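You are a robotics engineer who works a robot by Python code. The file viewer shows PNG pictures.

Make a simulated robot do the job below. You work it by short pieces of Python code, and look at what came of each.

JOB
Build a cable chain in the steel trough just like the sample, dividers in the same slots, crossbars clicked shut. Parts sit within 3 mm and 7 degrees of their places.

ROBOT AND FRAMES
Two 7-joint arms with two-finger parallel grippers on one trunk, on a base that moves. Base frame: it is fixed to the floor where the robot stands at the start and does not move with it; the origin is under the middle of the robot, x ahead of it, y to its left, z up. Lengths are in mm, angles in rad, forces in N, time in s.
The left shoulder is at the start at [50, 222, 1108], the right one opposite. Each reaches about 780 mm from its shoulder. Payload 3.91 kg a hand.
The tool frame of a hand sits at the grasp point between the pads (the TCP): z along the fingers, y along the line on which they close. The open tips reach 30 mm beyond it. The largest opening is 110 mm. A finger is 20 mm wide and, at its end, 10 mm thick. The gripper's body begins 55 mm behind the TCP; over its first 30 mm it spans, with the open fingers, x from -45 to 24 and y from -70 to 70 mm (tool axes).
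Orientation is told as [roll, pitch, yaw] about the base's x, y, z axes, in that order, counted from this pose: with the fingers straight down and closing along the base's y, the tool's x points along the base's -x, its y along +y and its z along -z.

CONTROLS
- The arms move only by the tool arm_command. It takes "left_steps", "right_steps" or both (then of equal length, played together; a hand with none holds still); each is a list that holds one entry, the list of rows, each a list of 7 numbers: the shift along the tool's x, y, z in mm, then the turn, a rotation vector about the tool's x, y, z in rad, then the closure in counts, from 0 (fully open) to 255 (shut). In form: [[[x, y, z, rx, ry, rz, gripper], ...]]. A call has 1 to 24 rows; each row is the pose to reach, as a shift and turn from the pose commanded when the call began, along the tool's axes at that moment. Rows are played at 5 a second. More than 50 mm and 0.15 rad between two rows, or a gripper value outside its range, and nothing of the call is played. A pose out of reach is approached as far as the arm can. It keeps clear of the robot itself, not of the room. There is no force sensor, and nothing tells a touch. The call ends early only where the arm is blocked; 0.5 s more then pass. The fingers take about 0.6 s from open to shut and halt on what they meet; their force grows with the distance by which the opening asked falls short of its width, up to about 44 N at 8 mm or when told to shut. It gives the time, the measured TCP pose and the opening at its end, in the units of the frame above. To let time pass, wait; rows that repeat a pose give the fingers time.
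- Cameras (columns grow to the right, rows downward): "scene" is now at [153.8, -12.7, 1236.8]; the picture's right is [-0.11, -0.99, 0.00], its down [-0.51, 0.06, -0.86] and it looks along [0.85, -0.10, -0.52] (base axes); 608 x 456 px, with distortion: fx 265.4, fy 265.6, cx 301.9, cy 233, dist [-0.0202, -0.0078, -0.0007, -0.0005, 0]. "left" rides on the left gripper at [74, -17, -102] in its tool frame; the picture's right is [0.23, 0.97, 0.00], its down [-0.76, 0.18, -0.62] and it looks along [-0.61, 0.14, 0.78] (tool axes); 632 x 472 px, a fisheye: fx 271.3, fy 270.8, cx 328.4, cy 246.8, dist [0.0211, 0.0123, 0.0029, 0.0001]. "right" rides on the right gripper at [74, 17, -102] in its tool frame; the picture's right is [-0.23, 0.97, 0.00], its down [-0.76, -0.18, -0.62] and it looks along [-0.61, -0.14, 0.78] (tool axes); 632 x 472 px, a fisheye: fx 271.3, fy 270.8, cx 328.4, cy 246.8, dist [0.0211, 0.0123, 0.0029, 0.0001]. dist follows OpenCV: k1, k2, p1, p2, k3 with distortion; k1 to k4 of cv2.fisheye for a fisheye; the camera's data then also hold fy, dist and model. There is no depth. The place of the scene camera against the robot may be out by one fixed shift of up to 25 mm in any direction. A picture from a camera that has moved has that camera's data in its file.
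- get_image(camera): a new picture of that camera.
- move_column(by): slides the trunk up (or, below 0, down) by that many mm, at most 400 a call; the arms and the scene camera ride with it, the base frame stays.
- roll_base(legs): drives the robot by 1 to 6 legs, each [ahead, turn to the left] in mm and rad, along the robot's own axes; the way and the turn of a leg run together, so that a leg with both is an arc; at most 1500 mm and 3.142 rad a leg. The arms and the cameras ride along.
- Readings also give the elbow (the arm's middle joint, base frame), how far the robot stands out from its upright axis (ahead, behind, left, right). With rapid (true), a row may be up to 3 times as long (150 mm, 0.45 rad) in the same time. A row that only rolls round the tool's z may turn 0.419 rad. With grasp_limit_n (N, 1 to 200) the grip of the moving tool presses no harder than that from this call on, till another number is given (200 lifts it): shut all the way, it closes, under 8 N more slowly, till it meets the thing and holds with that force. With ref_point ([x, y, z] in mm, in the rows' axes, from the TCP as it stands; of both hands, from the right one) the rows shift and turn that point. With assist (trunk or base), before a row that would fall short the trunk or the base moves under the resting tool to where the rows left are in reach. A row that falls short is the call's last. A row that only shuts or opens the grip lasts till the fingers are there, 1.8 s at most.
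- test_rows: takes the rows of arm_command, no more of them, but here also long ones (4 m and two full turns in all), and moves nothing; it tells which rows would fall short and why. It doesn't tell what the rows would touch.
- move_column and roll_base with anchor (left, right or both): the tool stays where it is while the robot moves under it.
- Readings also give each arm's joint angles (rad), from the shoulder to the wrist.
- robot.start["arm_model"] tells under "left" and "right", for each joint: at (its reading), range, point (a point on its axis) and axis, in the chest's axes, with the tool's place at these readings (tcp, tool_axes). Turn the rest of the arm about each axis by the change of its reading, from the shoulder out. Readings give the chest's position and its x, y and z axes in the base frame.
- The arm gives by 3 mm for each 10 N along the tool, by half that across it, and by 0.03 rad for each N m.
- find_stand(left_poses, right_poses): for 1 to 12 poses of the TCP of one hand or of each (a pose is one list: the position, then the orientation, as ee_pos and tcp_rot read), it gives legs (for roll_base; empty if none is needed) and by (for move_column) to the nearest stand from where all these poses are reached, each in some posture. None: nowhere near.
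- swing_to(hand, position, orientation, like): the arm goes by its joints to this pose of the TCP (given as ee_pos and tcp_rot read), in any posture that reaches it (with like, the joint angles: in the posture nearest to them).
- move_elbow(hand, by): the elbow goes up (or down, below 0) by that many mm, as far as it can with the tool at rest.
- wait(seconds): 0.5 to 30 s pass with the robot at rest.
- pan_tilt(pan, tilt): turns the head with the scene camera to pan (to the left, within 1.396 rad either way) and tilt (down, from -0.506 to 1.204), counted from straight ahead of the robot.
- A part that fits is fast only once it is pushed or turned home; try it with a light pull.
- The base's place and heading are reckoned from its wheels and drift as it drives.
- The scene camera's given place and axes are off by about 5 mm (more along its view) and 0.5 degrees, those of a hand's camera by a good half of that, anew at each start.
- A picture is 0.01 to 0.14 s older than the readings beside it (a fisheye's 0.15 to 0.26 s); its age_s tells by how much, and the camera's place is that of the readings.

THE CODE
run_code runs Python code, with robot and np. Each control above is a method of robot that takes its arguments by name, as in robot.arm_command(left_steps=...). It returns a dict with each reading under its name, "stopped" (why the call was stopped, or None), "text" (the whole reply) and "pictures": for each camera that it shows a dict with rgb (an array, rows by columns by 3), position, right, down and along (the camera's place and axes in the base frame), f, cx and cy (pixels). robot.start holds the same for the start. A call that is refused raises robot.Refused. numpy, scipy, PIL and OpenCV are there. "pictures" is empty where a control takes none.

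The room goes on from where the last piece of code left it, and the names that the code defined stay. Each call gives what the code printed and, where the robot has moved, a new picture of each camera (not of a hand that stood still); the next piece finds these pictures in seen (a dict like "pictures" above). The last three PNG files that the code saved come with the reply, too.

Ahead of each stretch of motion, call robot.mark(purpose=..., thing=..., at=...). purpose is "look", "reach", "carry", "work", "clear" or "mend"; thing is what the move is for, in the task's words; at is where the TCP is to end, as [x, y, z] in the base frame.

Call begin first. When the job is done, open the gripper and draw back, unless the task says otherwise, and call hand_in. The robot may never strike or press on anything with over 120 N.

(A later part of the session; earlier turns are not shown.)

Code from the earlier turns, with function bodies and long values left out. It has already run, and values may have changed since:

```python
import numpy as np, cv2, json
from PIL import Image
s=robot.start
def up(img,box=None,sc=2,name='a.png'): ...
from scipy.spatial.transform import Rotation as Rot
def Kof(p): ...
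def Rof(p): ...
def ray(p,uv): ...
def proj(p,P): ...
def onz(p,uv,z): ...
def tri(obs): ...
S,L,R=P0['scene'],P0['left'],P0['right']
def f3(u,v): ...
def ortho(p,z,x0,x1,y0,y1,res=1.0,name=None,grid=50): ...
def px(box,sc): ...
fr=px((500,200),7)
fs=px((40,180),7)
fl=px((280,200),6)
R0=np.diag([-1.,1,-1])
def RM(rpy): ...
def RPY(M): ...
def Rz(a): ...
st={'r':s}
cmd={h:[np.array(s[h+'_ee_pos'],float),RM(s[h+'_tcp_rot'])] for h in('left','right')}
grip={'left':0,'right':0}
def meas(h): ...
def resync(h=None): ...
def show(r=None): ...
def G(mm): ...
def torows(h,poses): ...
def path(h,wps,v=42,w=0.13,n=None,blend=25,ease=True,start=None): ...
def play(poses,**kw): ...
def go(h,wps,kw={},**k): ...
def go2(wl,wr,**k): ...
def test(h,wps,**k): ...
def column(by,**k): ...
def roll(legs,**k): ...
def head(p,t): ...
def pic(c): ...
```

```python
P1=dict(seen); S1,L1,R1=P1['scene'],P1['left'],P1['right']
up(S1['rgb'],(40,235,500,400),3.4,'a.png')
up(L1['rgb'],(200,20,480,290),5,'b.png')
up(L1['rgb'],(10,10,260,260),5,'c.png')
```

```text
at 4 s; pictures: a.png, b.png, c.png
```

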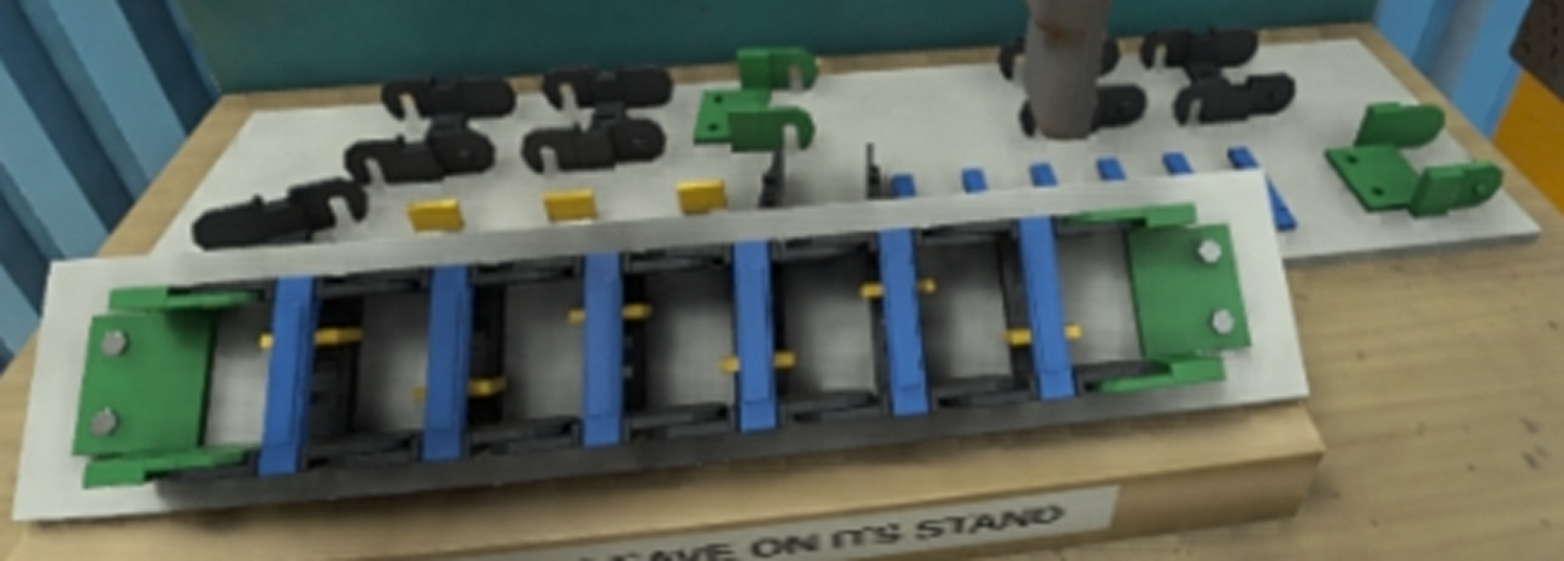

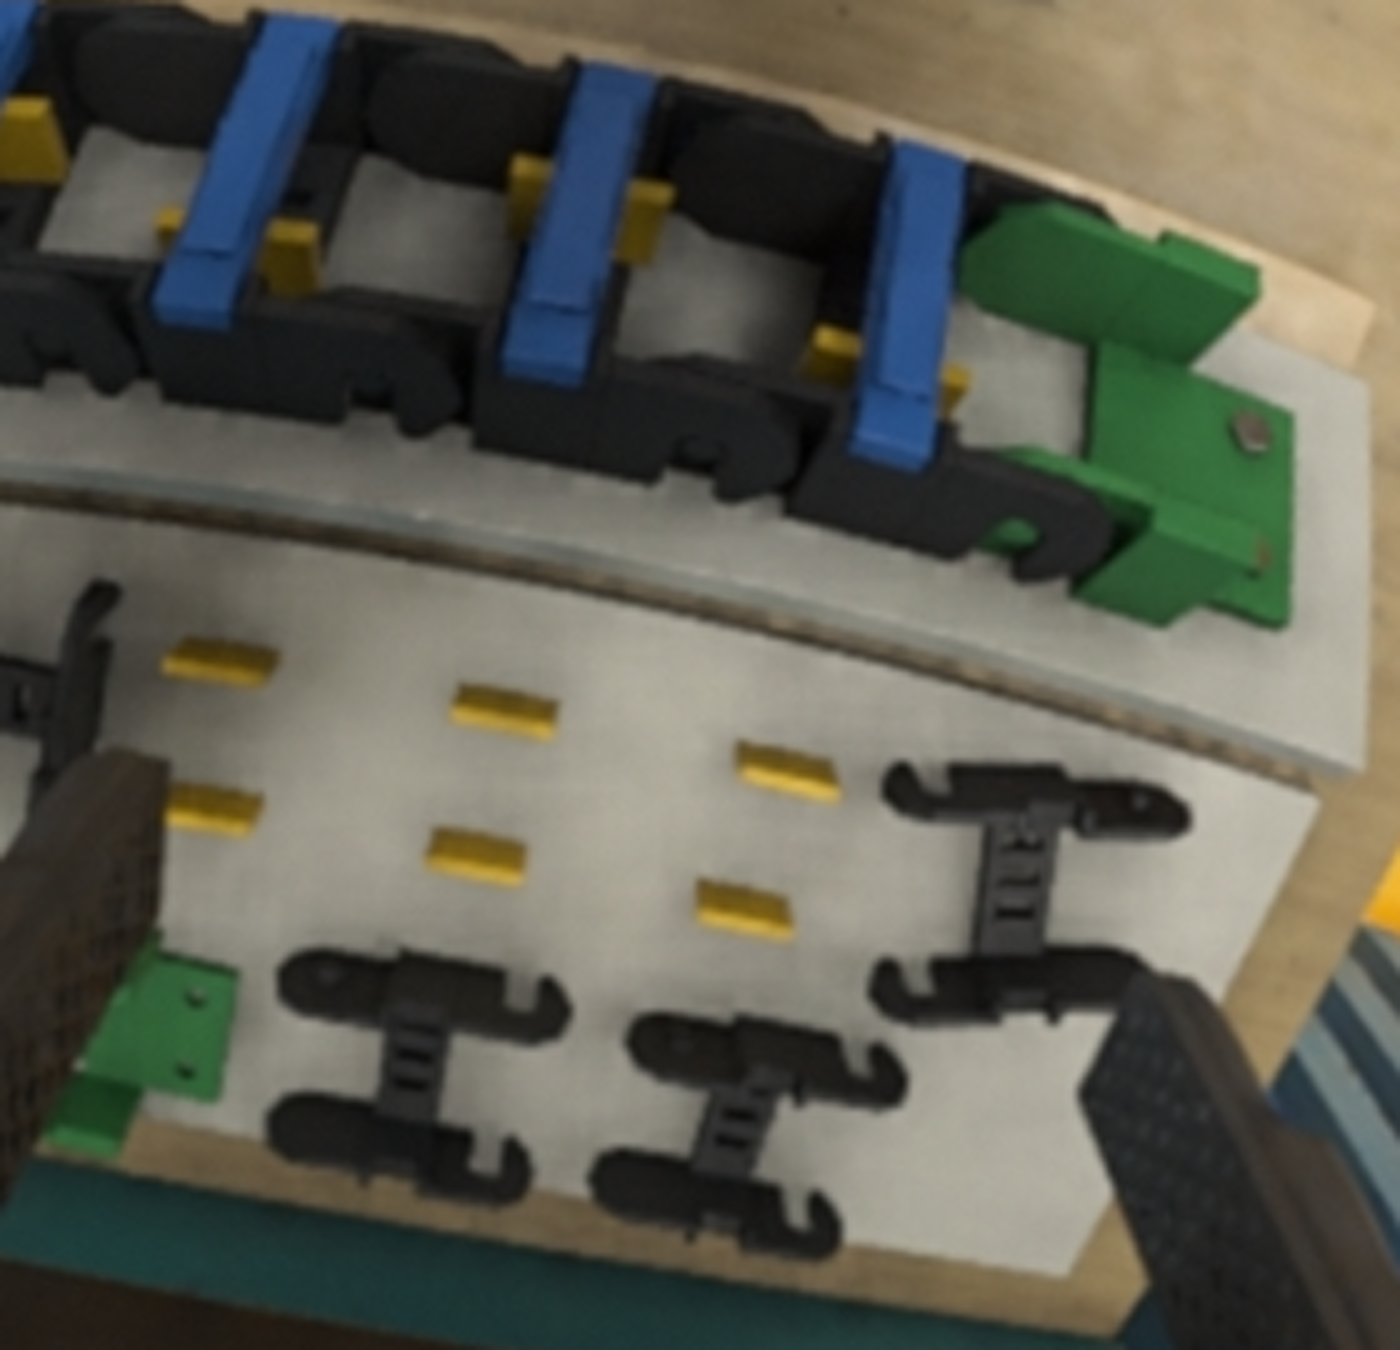

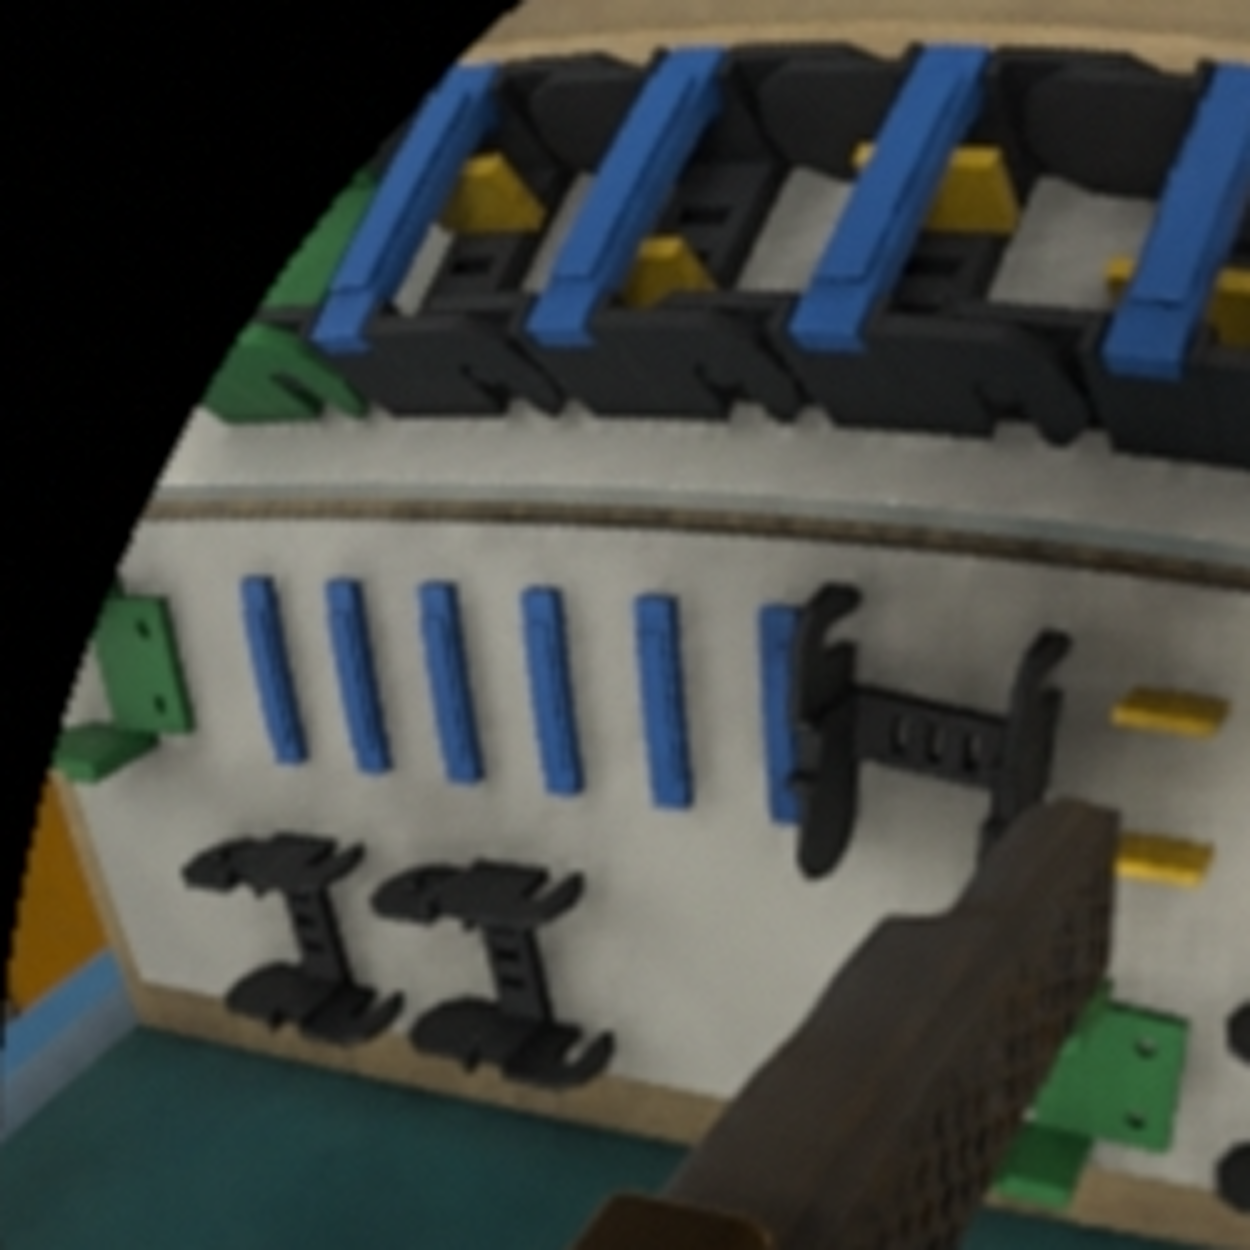

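```python
def avg(c,n=8):
    ps=[pic(c) for _ in range(n)]
    p=dict(ps[-1]); A=np.array([q['rgb'] for q in ps],float)
    p['f32']=A.mean(0); p['rgb']=np.clip(A.mean(0)+.5,0,255).astype(np.uint8); p['noise']=A.std(0).mean()
    return p
S1,L1,R1=avg('scene'),avg('left'),avg('right')
print([p['noise'] for p in (S1,L1,R1)],[p['position'] for p in (S1,L1,R1)], P1['left']['position'])
def upg(p,box,sc,name,gam=0.6):
    x0,y0,x1,y1=box; img=p.get('f32',p['rgb'].astype(float))[y0:y1,x0:x1]
    im=cv2.resize(np.ascontiguousarray(img).astype(np.float32),None,fx=sc,fy=sc,interpolation=cv2.INTER_CUBIC)
    im=(np.clip(im/255,0,1)**gam*255).astype(np.uint8)
    if name: Image.fromarray(im).save(name)
    return im
upg(L1,(240,130,470,290),6,'a.png')
upg(R1,(200,130,600,320),3.8,'b.png')
upg(S1,(400,240,500,320),10,'c.png')
```

```text
[np.float64(0.690183220689623), np.float64(2.7040251384987677), np.float64(3.8225569931445844)] [array([ 352.3,    5.9, 1361.8]), array([ 629.1,  219.8, 1304.2]), array([ 452.1,  -79.5, 1368.1])] [ 629.1  219.8 1304.2]
at 4 s; pictures: a.png, b.png, c.png
```

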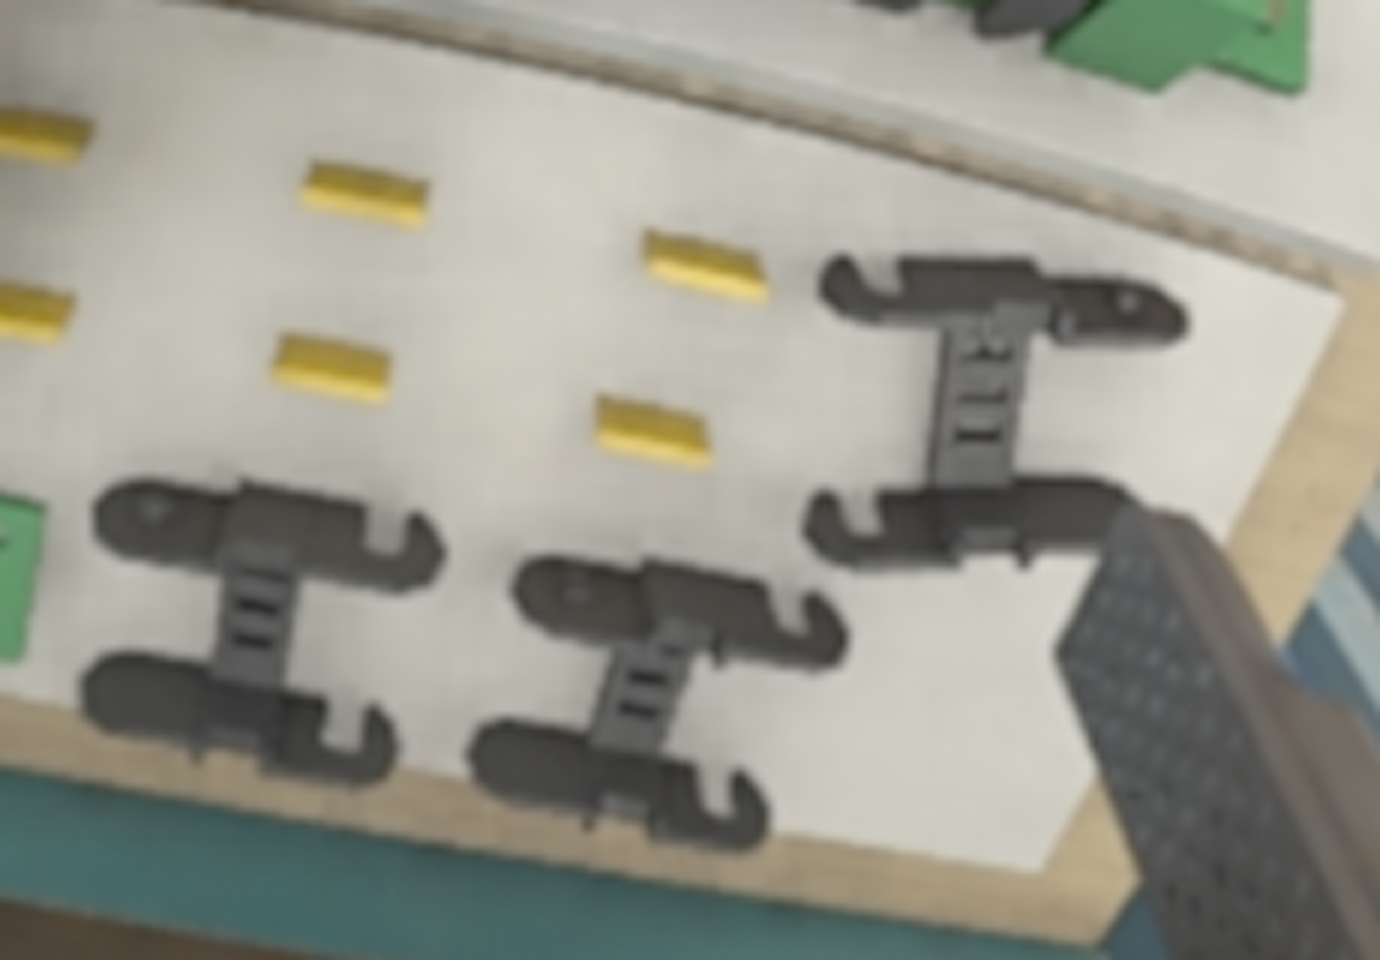

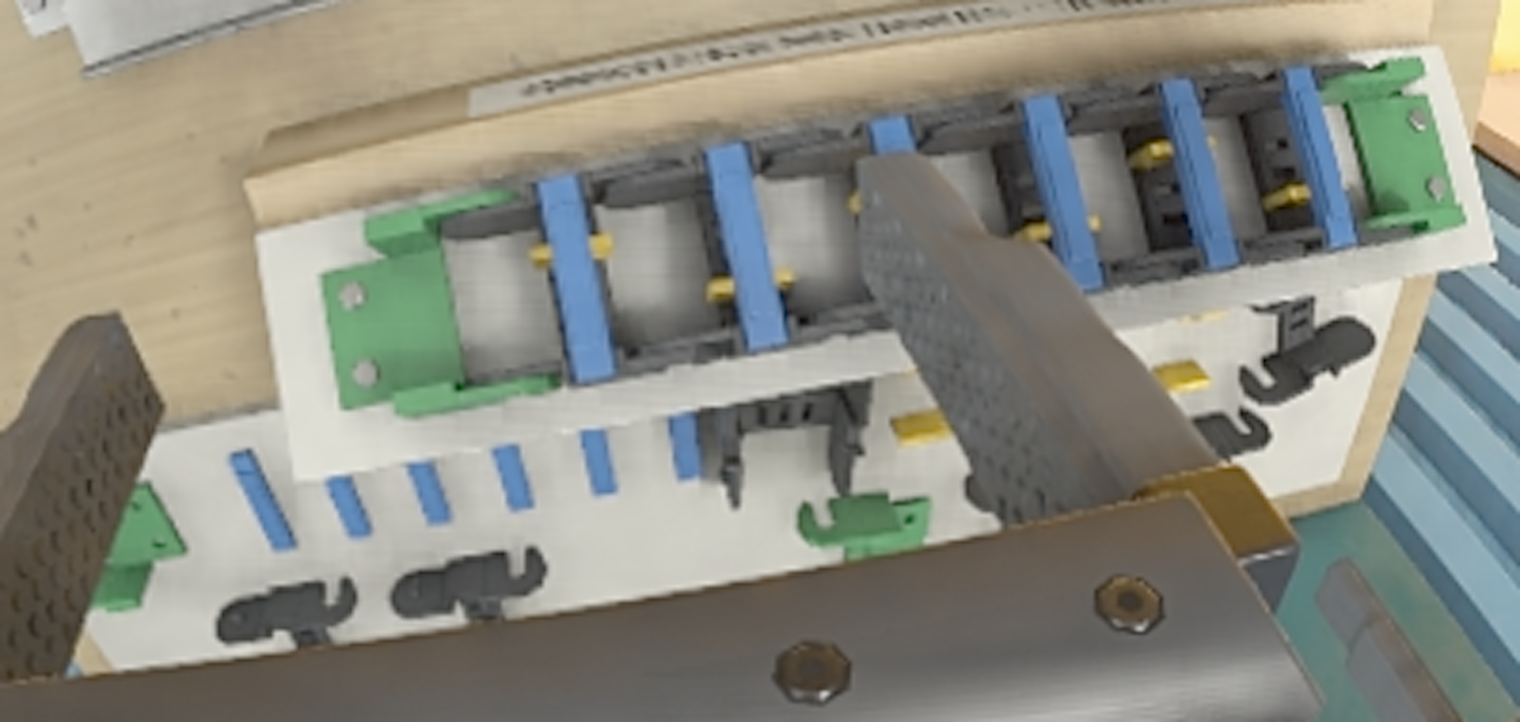

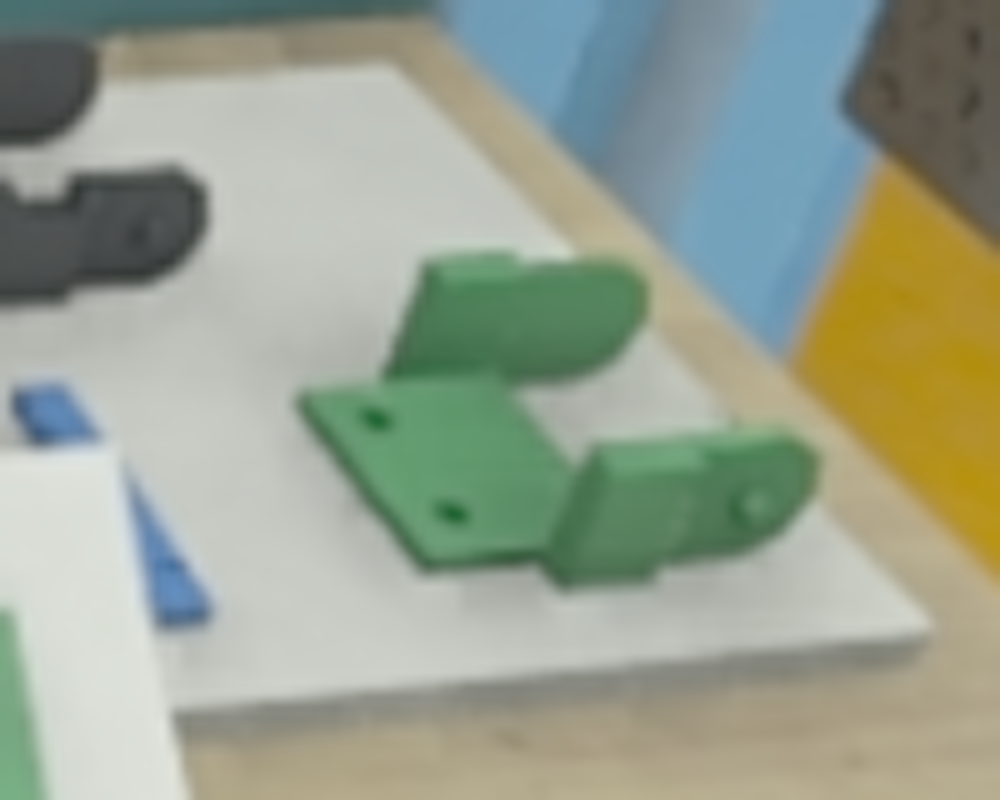

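```python
fa=px((240,130),6); fb=px((200,130),3.8); fc=px((400,240),10); fS=px((40,235),3.4); fLc=px((10,10),5); fLb=px((200,20),5)
print('mat BL',tri([(L1,fa(1043,871)),(R1,fb(1341,489)),(S1,fS(252,113))]))
print('mat FL',onz(L1,fa(1343,297),872))
print('mat BR',tri([(S1,fc(392,66)),(L1,fLc(147,980))]))
print('mat FR top',onz(S1,fc(935,628),872),'bot',onz(S1,fc(922,658),860))
print('brk hole near',tri([(S1,fc(451,513)),(L1,fLc(143,627)),(R1,fb(137,506))]))
print('brk hole far',tri([(S1,fc(376,418)),(L1,fLc(160,704)),(R1,fb(161,545))]))
print('screws',tri([(S1,fS(103,422)),(R1,fb(1418,120)),(L1,fLb(1250,430)),(S,fs(232,405)),(R,fr(712,447))]),tri([(S1,fS(114,343)),(R1,fb(1437,188)),(S,fs(246,283)),(R,fr(727,567))]))
print(tri([(S1,fS(1222,321)),(R1,fb(352,295)),(L,(277/6,190+232/6))]),tri([(S1,fS(1209,250)),(R1,fb(366,373)),(L,(263/6,190+388/6))]))
ortho(L1,872,740,1130,-520,520,0.7,'a.png');
ortho(R1,863,400,600,-370,370,0.5,'b.png');
ortho(S,863,400,600,-370,370,0.5,'c.png');
```

```text
mat BL (array([974.39, 530.99, 880.44]), [1.6, 2.0, 1.3])
mat FL [728.81 513.41 872.  ]
mat BR (array([1068.98, -476.  ,  864.54]), [1.2, 1.4])
mat FR top [ 809.43 -492.23  872.  ] bot [ 810.69 -494.32  860.  ]
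brk hole near (array([ 849.01, -378.67,  878.4 ]), [1.8, 1.4, 1.5])
brk hole far (array([ 885.04, -374.93,  879.42]), [1.9, 1.2, 1.6])
screws (array([623.44, 375.18, 970.32]), [3.3, 1.6, 0.5, 1.4, 1.2]) (array([651.06, 377.47, 993.69]), [3.3, 1.5, 1.5, 1.2])
(array([ 671.08, -178.7 ,  965.27]), [3.2, 2.0, 1.5]) (array([ 698.77, -175.95,  989.38]), [3.1, 1.9, 1.7])
at 4 s; pictures: a.png, b.png, c.png
```

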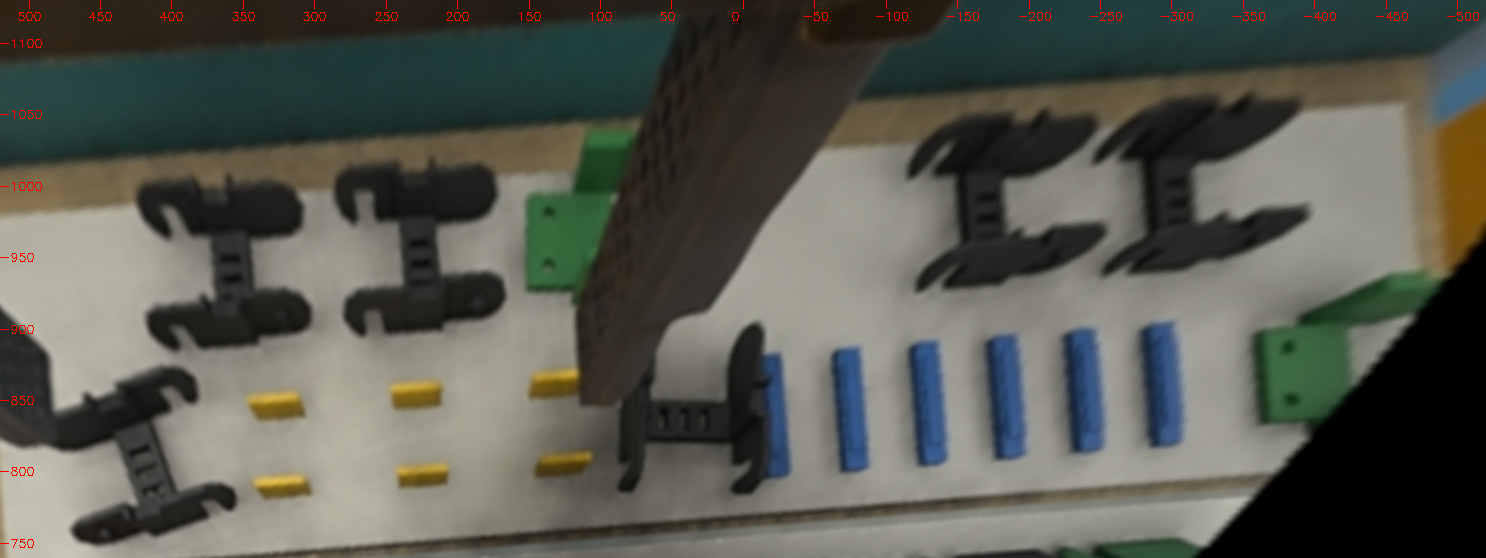

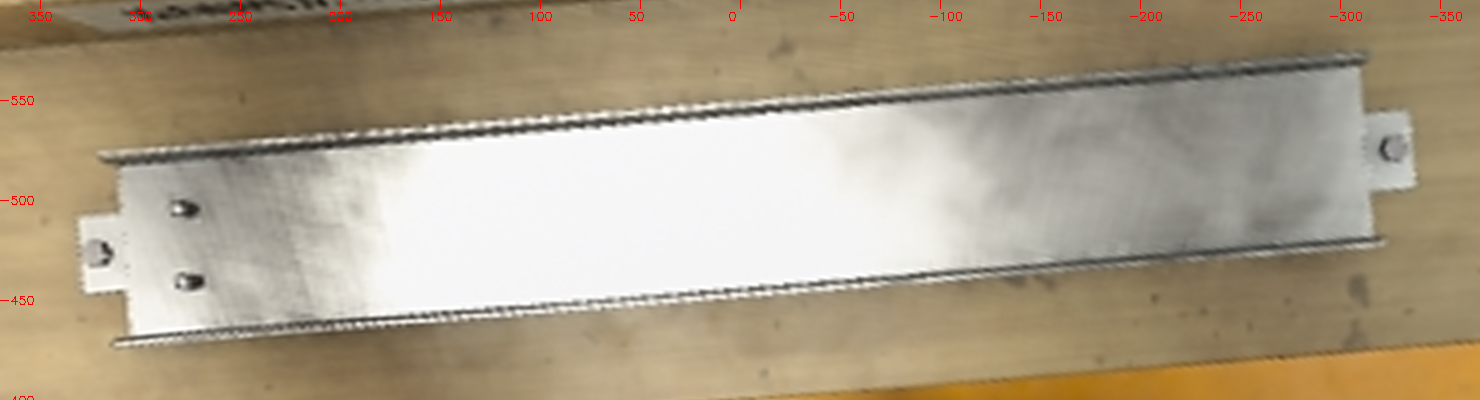

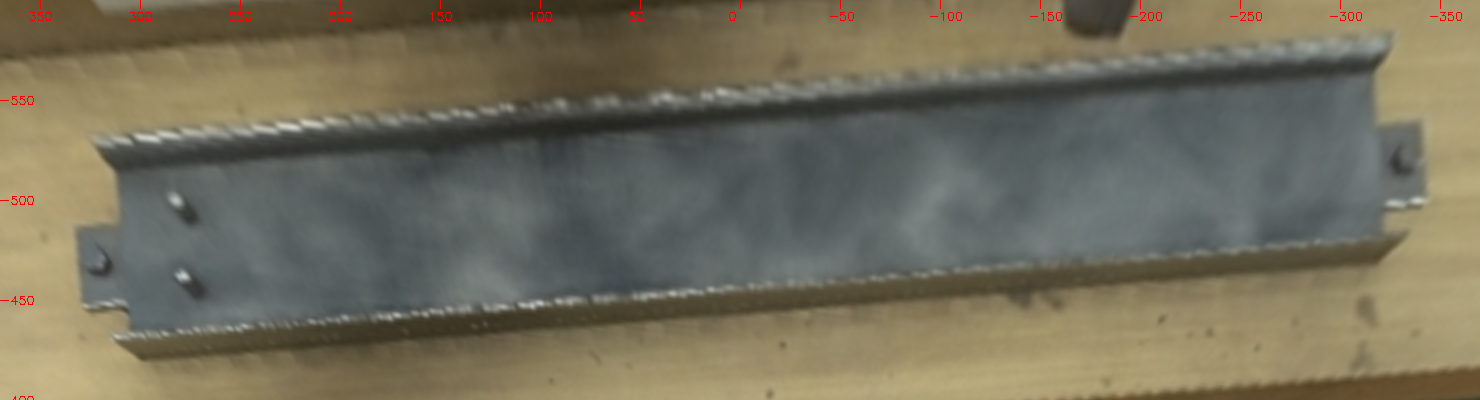

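```python
def legs_end(legs):
    x,y,h=st['r']['robot x, y, heading']
    for d,t in legs:
        if abs(t)<1e-9: x+=d*np.cos(h); y+=d*np.sin(h)
        else: x+=d/t*(np.sin(h+t)-np.sin(h)); y-=d/t*(np.cos(h+t)-np.cos(h))
        h+=t
    return np.array([x,y,h])
for hand,p in [('right',[870,-410,900]),('right',[980,-168,900]),('right',[992,-302,900]),('right',[1030,-302,900]),('right',[1060,-302,900]),('left',[955,225,900]),('left',[940,358,900]),('left',[960,90,900]),('left',[1000,90,900])]:
    r=robot.find_stand(**{hand+'_poses':[p+[0,0,-1.5]]})
    print(hand,p,r['legs'],r['by'],legs_end(r['legs']) if r['legs'] is not None else None)
# robot's own front, from two right-camera views in the robot frame
def inrobot(p,base):
    q=dict(p); M=Rz(-base[2]); q['position']=M@(p['position']-np.array([base[0],base[1],0]))
    for k in('right','down','along'): q[k]=M@p[k]
    return q
upg(R,(260,0,450,60),6,'a.png'); upg(R1,(260,0,450,60),6,'b.png')
```

```text
right [870, -410, 900] [[0.0, -1.25], [237.2, 0.0], [0.0, 1.511]] -300.0 [ 292.46 -209.41    0.34]
right [980, -168, 900] [[0.0, -1.571], [225.0, 0.0], [0.0, 3.142]] -100.0 [ 217.86 -215.37    1.65]
right [992, -302, 900] [[0.0, -1.042], [1041.9, 0.0], [0.0, 2.613]] -100.0 [ 796.4  -845.21    1.65]
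right [1030, -302, 900] [[0.0, -1.042], [1041.9, 0.0], [0.0, 2.613]] -100.0 [ 796.4  -845.21    1.65]
right [1060, -302, 900] [[0.0, -0.983], [1081.7, 0.0], [0.0, 2.553]] -100.0 [ 870.4  -839.77    1.65]
left [955, 225, 900] [[0.0, -1.571], [-150.0, 0.0]] -100.0 [187.59 158.41  -1.49]
left [940, 358, 900] [[0.0, 1.004], [977.9, 0.0], [0.0, -2.574]] -100.0 [656.29 873.66  -1.49]
left [960, 90, 900] [[0.0, -1.571]] -100.0 [199.7    8.9   -1.49]
left [1000, 90, 900] None None None
at 4 s; pictures: scene, a.png, b.png
```

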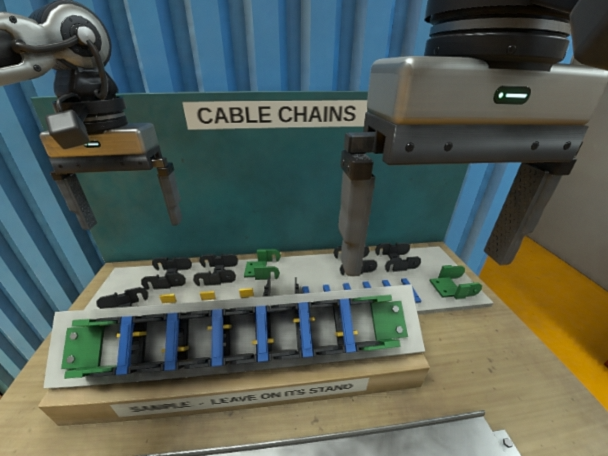

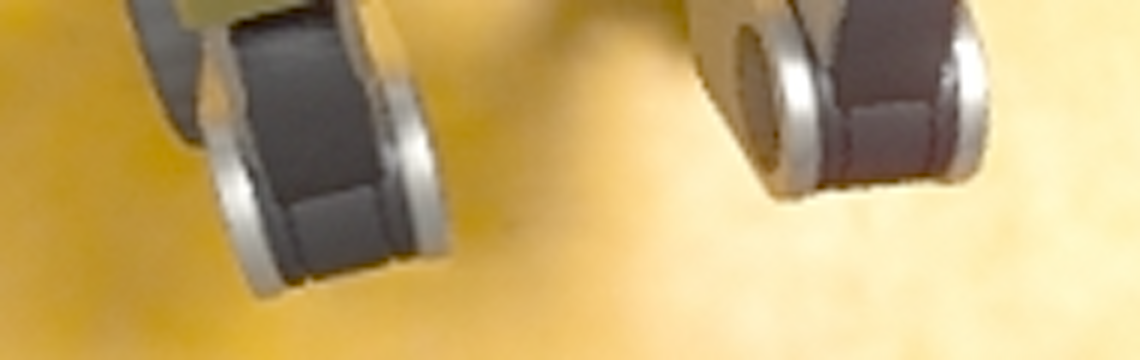

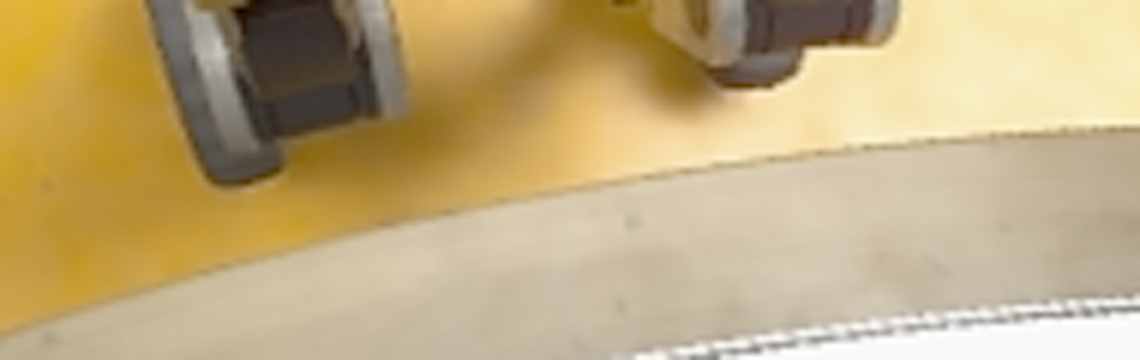

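```python
robot.mark(purpose='look',thing='steel trough and the bench edge',at=list(cmd['right'][0]))
head(0.0,1.15); S2=avg('scene',3); print({k:v for k,v in S2.items() if k not in('rgb','f32')})
upg(S2,(0,0,608,456),2,'a.png',0.8)
```

```text
{'position': array([ 309. ,   15.2, 1303.6]), 'right': array([ 0.08, -1.  ,  0.  ]), 'down': array([-0.91, -0.07, -0.41]), 'along': array([ 0.41,  0.03, -0.91]), 'f': 265.4, 'cx': 301.9, 'cy': 233.0, 'fy': 265.6, 'dist': array([-0.02, -0.01, -0.  , -0.  ,  0.  ]), 'model': 'radial', 'age_s': 0.095, 'noise': np.float64(0.5379448722582038)}
at 5 s; pictures: scene, a.png
```

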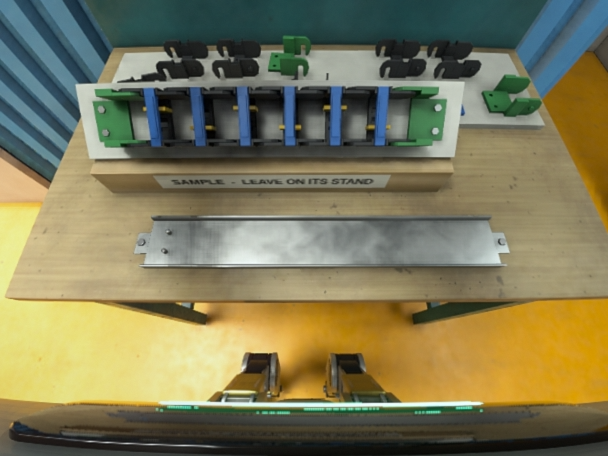

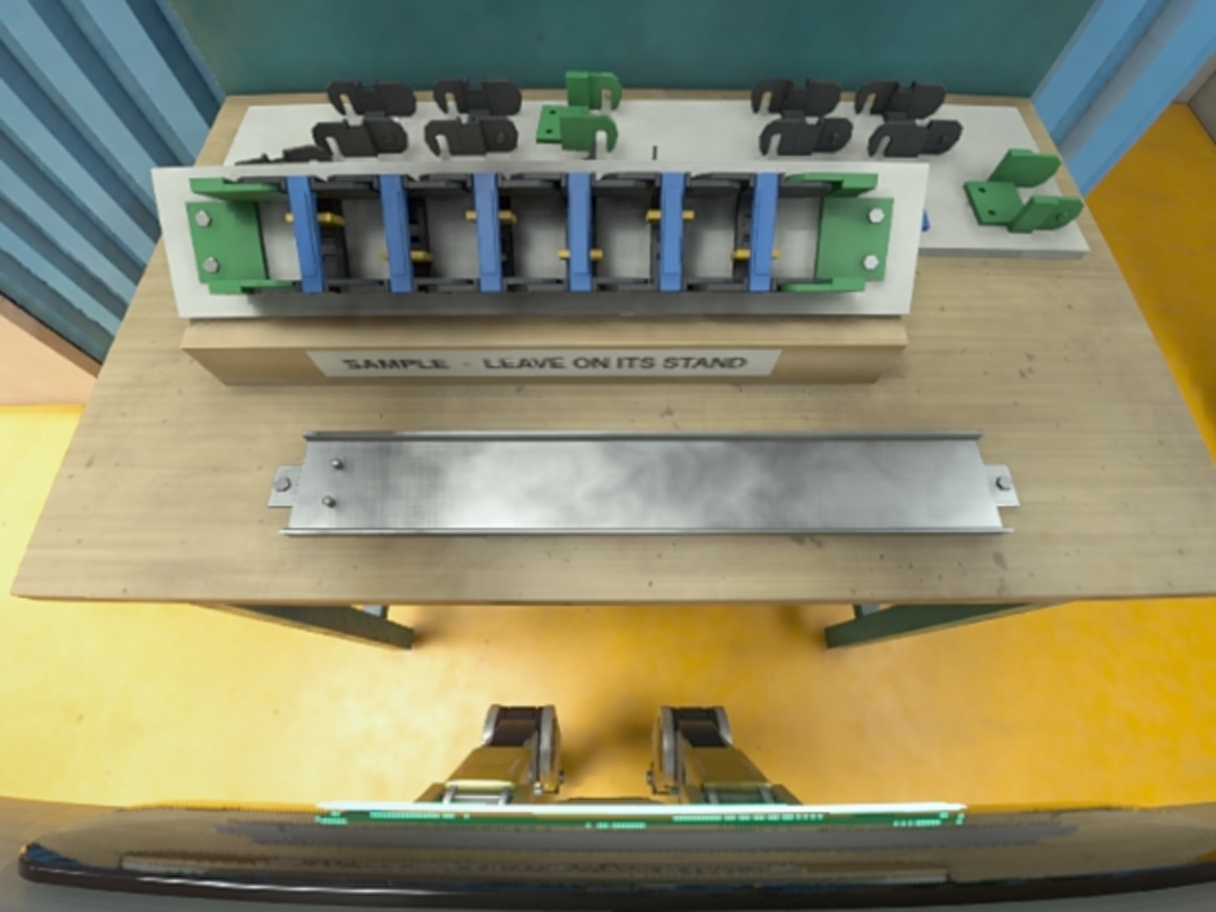

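```python
fk=px((260,0),6)
print('knee R',tri([(S2,(693/2,707/2)),(R1,fk(335,128))]))
print('knee L',tri([(S2,(521/2,706/2)),(R1,fk(815,48))]))
print('table edge',onz(S2,[(5,297),(300,301),(600,298)],860))
print('legs',onz(S2,[(206,323),(413,322)],0))
print('chest dir',ray(S2,[(304,403)]))
upg(S2,(70,75,300,165),6.5,'a.png'); upg(S2,(260,75,490,165),6.5,'b.png'); upg(S2,(120,200,220,280),10,'c.png',1)
```

```text
knee R (array([ 317.12, -101.43,  514.12]), [2.7, 2.4])
knee L (array([298.7 , 133.47, 493.72]), [1.8, 1.7])
table edge [[ 346.84  530.17  860.  ]
 [ 384.46   24.13  860.  ]
 [ 423.64 -491.66  860.  ]]
legs [[ 394.3   473.19    0.  ]
 [ 472.94 -497.18    0.  ]]
chest dir [[-0.15 -0.02 -0.99]]
at 5 s; pictures: a.png, b.png, c.png
```

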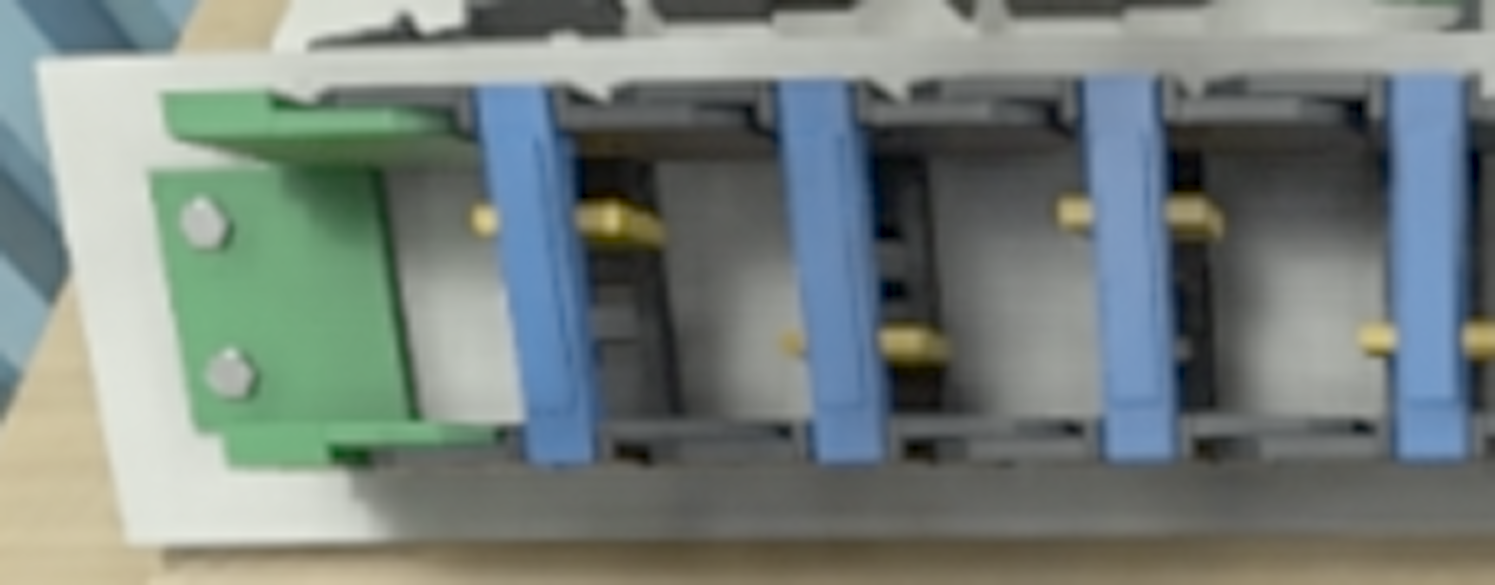

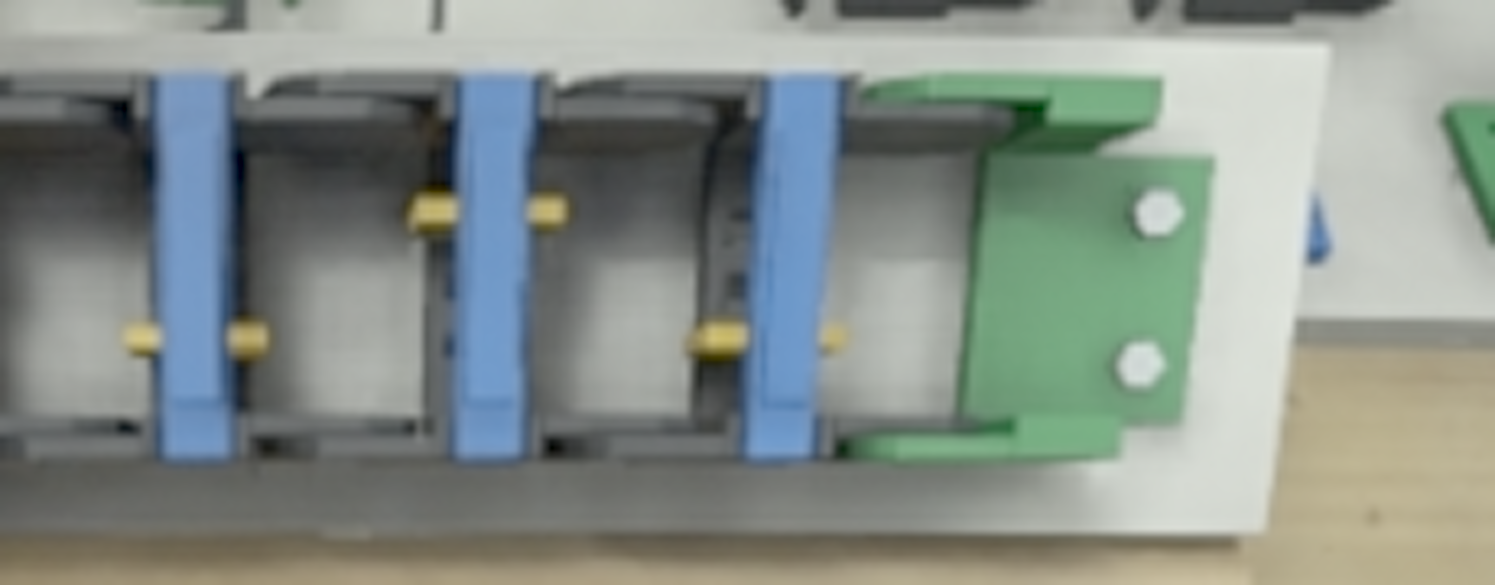

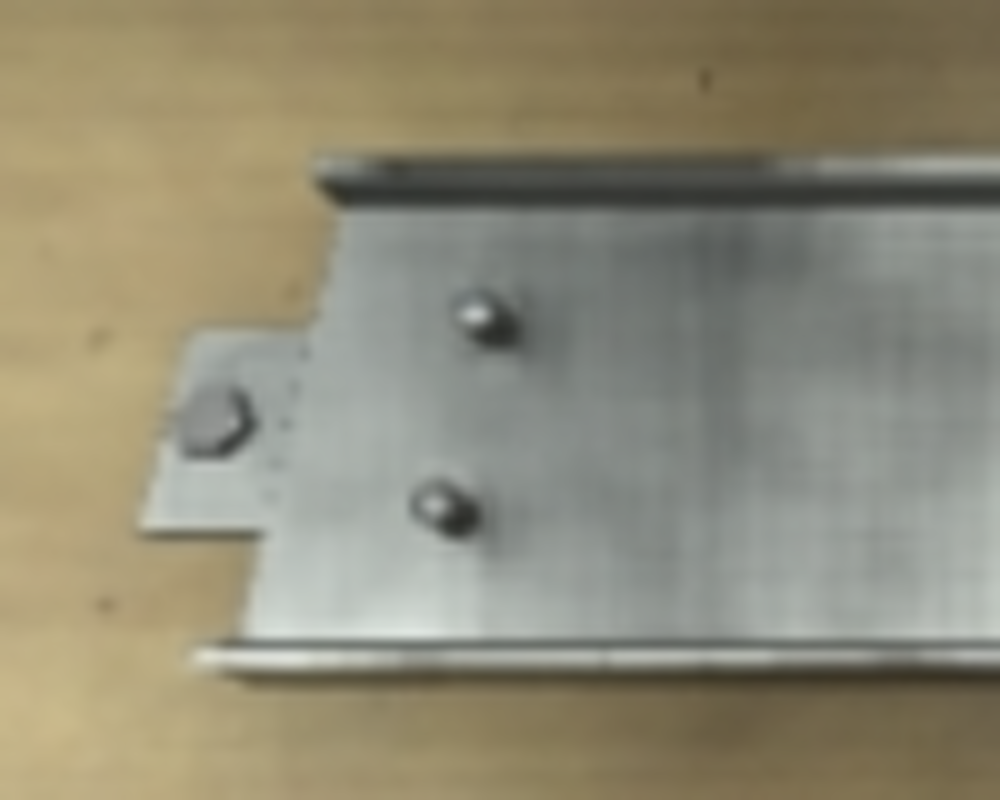

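```python
AM=s['arm_model']
def fk_chest(h,q,pts=False):
    m=AM[h]; Rr=np.eye(3); t=np.zeros(3); P=[];Ax=[]
    for i in range(7):
        a=np.array(m['axis'][i]); a=a/np.linalg.norm(a); p=np.array(m['point'][i])
        P.append(Rr@p+t); Ax.append(Rr@a)
        Ri=Rot.from_rotvec(a*(q[i]-m['at'][i])).as_matrix()
        t=t+Rr@(p-Ri@p); Rr=Rr@Ri
    tcp=Rr@np.array(m['tcp'])+t; M=Rr@np.array(m['tool_axes']).T
    return (tcp,M,np.array(P),np.array(Ax)) if pts else (tcp,M)
for q4 in (0.035,0.1,0.2,0.3,0.4,0.5,0.6,2.0,2.3,2.51):
    q=np.array(AM['right']['at']); q[3]=q4
    _,_,P,_=fk_chest('right',q,True); print(q4,np.linalg.norm(P[5]-P[1]))
# how far does test_rows let the tool go (fingers down, wrist at shoulder height)?
for d in (540,560,570,580,590):
    sh=np.array(st['r']['chest position'])+Rz(0.078)@np.array([50,-222.2,0])
    p=sh+np.array([d,0,-190.])
    print(d,test('right',[(p,[0,0,-1.5],0)]))
for pose,hand in [([955,225,885,0,0,-1.5],'left'),([920,225,885,0,0,-1.5],'left'),([880,225,885,0,0,-1.5],'left'),([840,225,885,0,0,-1.5],'left'),([800,225,885,0,0,-1.5],'left'),([800,-200,885,0,0,-1.5],'right'),([840,-200,885,0,0,-1.5],'right'),([880,-200,885,0,0,-1.5],'right'),([920,-200,885,0,0,-1.5],'right')]:
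    r=robot.find_stand(**{hand+'_poses':[pose]}); e=legs_end(r['legs']) if r['legs'] is not None else None
    print(hand,pose[:3],r['by'],e, None if e is None else 'u=%.0f'%(e[0]-386+0.075*e[1]))
```

```text
0.035 586.2871363993535
0.1 586.9438929306253
0.2 586.7441042104492
0.3 585.0781516618139
0.4 581.9502026524491
0.5 577.368081827643
0.6 571.3432517338491
2.0 350.18537915517834
2.3 275.8813263866694
2.51 220.09638397847203
540 every row is in reach
560 every row is in reach
570 every row is in reach
580 every row is in reach
590 every row is in reach
left [955, 225, 885] -100.0 [188.09 158.41  -1.49] u=-186
left [920, 225, 885] -300.0 [194.15  83.66  -0.97] u=-186
left [880, 225, 885] -300.0 [194.15  83.66  -0.97] u=-186
left [840, 225, 885] -300.0 [200.2    8.9   -0.97] u=-185
left [800, 225, 885] -100.0 [200.2    8.9   -0.44] u=-185
right [800, -200, 885] -100.0 [274.95  14.97   0.08] u=-110
right [840, -200, 885] -300.0 [274.95  14.97   0.34] u=-110
right [880, -200, 885] -300.0 [274.95  14.97   0.34] u=-110
right [920, -200, 885] -300.0 [281.08 -59.78   0.34] u=-109
at 5 s; pictures: scene
```

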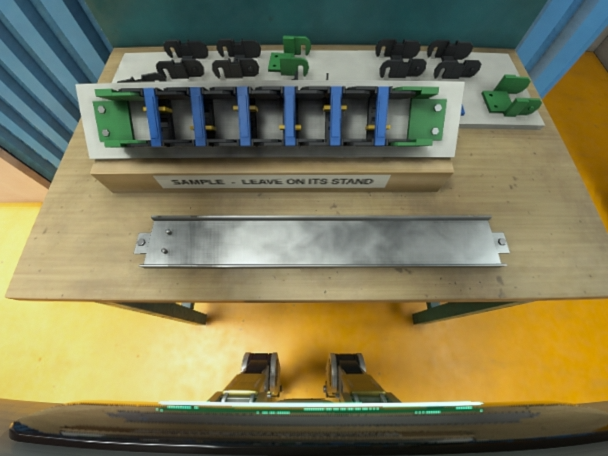

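```python
def ik(h,p,M,base,cz,q0,elb=None,it=60):
    Rb=Rz(base[2]); pc=Rb.T@(np.array(p,float)-np.array([base[0],base[1],cz])); Mc=Rb.T@M
    lo,hi=np.array(AM[h]['range']).T; q=np.array(q0,float); qr=np.array(q0,float) if elb is None else elb
    for _ in range(it):
        t,Mt,P,A=fk_chest(h,q,True)
        e=np.r_[(pc-t)/300,Rot.from_matrix(Mc@Mt.T).as_rotvec()]
        J=np.vstack([np.cross(A,t-P).T/300,A.T])
        Ji=J.T@np.linalg.inv(J@J.T+1e-4*np.eye(6))
        g=-0.03*((q-(lo+hi)/2)/((hi-lo)/2))**5*5
        dq=Ji@e+(np.eye(7)-Ji@J)@g
        dq*=min(1,0.3/np.abs(dq).max()); q=np.clip(q+dq,lo,hi)
    t,Mt,P,A=fk_chest(h,q,True)
    return q,np.linalg.norm(pc-t),np.linalg.norm(Rot.from_matrix(Mc@Mt.T).as_rotvec()),Rb@P[3]+[base[0],base[1],cz],np.linalg.norm(P[5]-P[1])
for base in ([215,-235,1.2],[215,-290,1.62]):
    print(base); q=np.array(AM['right']['at'])
    for nm,p,yaw in [('via',[700,-250,1150],-0.5),('brk',[870,-420,918],-1.5),('up',[700,0,1130],-1.5),('brkP',[480,230,910],-1.5),('up',[700,0,1130],-1.5),('C',[980,-150,918],-1.5),('Cup',[930,-150,1130],-1.5),('L1',[483,190,910],-1.5),('up',[700,0,1130],-1.5),('D',[992,-285,918],-1.5),('L2',[488,120,910],-1.5),('up',[700,0,1130],-1.),('F',[820,42,918],0),('L3',[493,50,910],-1.5)]:
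        q,e,er,el,d=ik('right',p,RM([0,0,yaw]),base,1200,q); print('  ',nm,q,'%.1f %.3f'%(e,er),el,'%.0f'%d)
```

```text
[215, -235, 1.2]
   via [ 1.09  2.37 -0.83  2.22 -1.07  1.66 -1.44] 0.0 0.000 [ 580.08 -510.32 1305.57] 296
   brk [ 0.96  2.13 -1.79  1.45 -1.07  0.91 -1.33] 0.0 0.000 [ 642.65 -473.81 1277.6 ] 465
   up [-0.34  2.17  0.36  1.81 -1.03  1.4  -0.04] 0.0 0.000 [ 692.77 -286.25 1357.81] 393
   brkP [-1.15  2.57  0.86  1.38 -1.15  0.97  0.48] 176.6 0.397 [ 666.74  -98.54 1292.98] 478
   up [-0.34  2.16  0.37  1.81 -1.04  1.41 -0.03] 0.0 0.000 [ 693.91 -286.52 1355.95] 393
   C [-1.15  2.05  0.05  0.74 -0.45  1.06 -1.26] 14.4 0.035 [ 734.67 -239.67 1237.8 ] 560
   Cup [-0.19  2.12 -0.26  1.12 -0.87  1.44 -0.97] 0.0 0.000 [ 696.2  -317.52 1345.25] 518
   L1 [-1.15  2.57  0.84  1.52 -1.22  0.94  0.56] 133.5 0.318 [ 666.91  -98.61 1292.7 ] 452
   up [-0.34  2.16  0.37  1.81 -1.04  1.41 -0.03] 0.0 0.000 [ 693.94 -286.52 1355.9 ] 393
   D [ 0.44  1.56 -0.88  0.75 -1.25  1.27 -1.31] 0.0 0.000 [ 724.54 -358.39 1188.15] 560
   L2 [ 1.35  0.62 -1.62  1.76 -1.78  1.43  0.72] 0.0 0.000 [ 675.93  -94.97 1143.71] 404
   up [ 1.99  1.26 -1.68  1.81 -1.37  1.83 -0.37] 0.0 0.000 [ 735.34 -276.05 1242.88] 393
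   F [ 1.35  1.11 -1.56  1.24 -1.6   1.36 -1.81] 0.0 0.000 [ 733.8  -226.88 1167.93] 499
   L3 [ 1.37  0.8  -1.69  2.05 -1.82  1.4   0.84] 0.0 0.000 [ 704.71 -139.22 1153.02] 338
[215, -290, 1.62]
   via [ 1.57  2.57 -1.01  2.21 -1.21  2.01 -1.43] 37.3 0.136 [ 622.35 -460.63 1209.91] 299
   brk [ 1.17  2.5  -2.17  1.34 -0.94  0.9  -1.51] 0.0 0.000 [ 636.83 -434.1  1277.62] 484
   up [ 0.54  2.19 -0.6   1.91 -1.07  1.44 -0.06] 0.0 0.000 [ 686.57 -287.09 1348.58] 371
   brkP [-1.15  2.56  0.54  1.41 -1.01  0.88  0.44] 26.3 0.049 [ 576.93   17.75 1287.97] 471
   up [ 0.56  2.18 -0.6   1.91 -1.08  1.45 -0.05] 0.0 0.000 [ 688.38 -287.48 1345.31] 371
   C [ 0.62  1.75 -1.62  0.76 -0.65  1.09 -1.27] 0.0 0.000 [ 731.44 -235.35 1227.51] 559
   Cup [ 0.52  2.24 -1.17  1.13 -0.82  1.41 -1.06] 0.0 0.000 [ 682.49 -295.16 1352.03] 516
   L1 [-1.13  2.47  0.52  1.62 -1.15  0.84  0.57] 0.0 0.000 [ 600.29    3.25 1286.53] 434
   up [ 0.56  2.18 -0.6   1.91 -1.07  1.45 -0.05] 0.0 0.000 [ 688.31 -287.46 1345.43] 371
   D [ 1.7   2.03 -2.04  0.65 -1.31  1.31 -1.42] 0.0 0.000 [ 714.93 -328.06 1176.67] 568
   L2 [ 1.28  1.14 -1.56  1.93 -1.78  1.38  0.79] 0.0 0.000 [ 688.94  -78.97 1158.95] 367
   up [ 0.65  2.11 -0.61  1.91 -1.14  1.53 -0.51] 0.0 0.000 [ 699.4  -288.75 1323.47] 371
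   F [ 0.53  1.67 -0.96  1.36 -1.39  1.17 -1.83] 0.0 0.000 [ 731.78 -210.72 1216.05] 480
   L3 [ 0.85  1.29 -1.15  2.2  -1.89  1.45  0.86] 0.0 0.000 [ 711.14 -135.07 1140.06] 302
at 5 s; pictures: none, as the robot has not moved
```

```python
robot.mark(purpose='reach',thing='end bracket with pins',at=[870,-420,1000])
roll([[15,1.55],[-255,0],[0,-0.38]]); show()
head(-1.15,0.95); show()
```

```text
t 12.5 stopped None base [230.1, -230.6, 1.281] chest [228.2, -233.6, 1232.8]
  left [192.5, 321.0, 1203.5] [-0.001, 0.0, 1.277] gap 110.0 q [2.035, 0.552, -1.803, 1.258, -1.203, 1.709, -2.454] elb [-30.1, 146.4, 1350.2] err [0. 0. 0.]
  right [439.7, 37.4, 1264.7] [0.001, -0.001, 1.279] gap 109.8 q [1.904, 0.607, -1.145, 1.944, -1.044, 2.009, -1.625] elb [670.5, -67.8, 1324.4] err [0. 0. 0.]
t 14.3 stopped None base [230.0, -230.6, 1.281] chest [228.0, -233.5, 1232.8]
  left [192.4, 321.1, 1203.4] [-0.001, 0.0, 1.277] gap 110.0 q [2.035, 0.552, -1.805, 1.258, -1.203, 1.709, -2.454] elb [-30.1, 146.4, 1350.2] err [-0.1  0.1 -0.1]
  right [439.6, 37.3, 1264.7] [0.001, -0.001, 1.279] gap 109.8 q [1.904, 0.609, -1.145, 1.944, -1.044, 2.009, -1.625] elb [670.5, -67.8, 1324.4] err [-0.1 -0.1  0. ]
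at 14 s; pictures: scene, right, left
```

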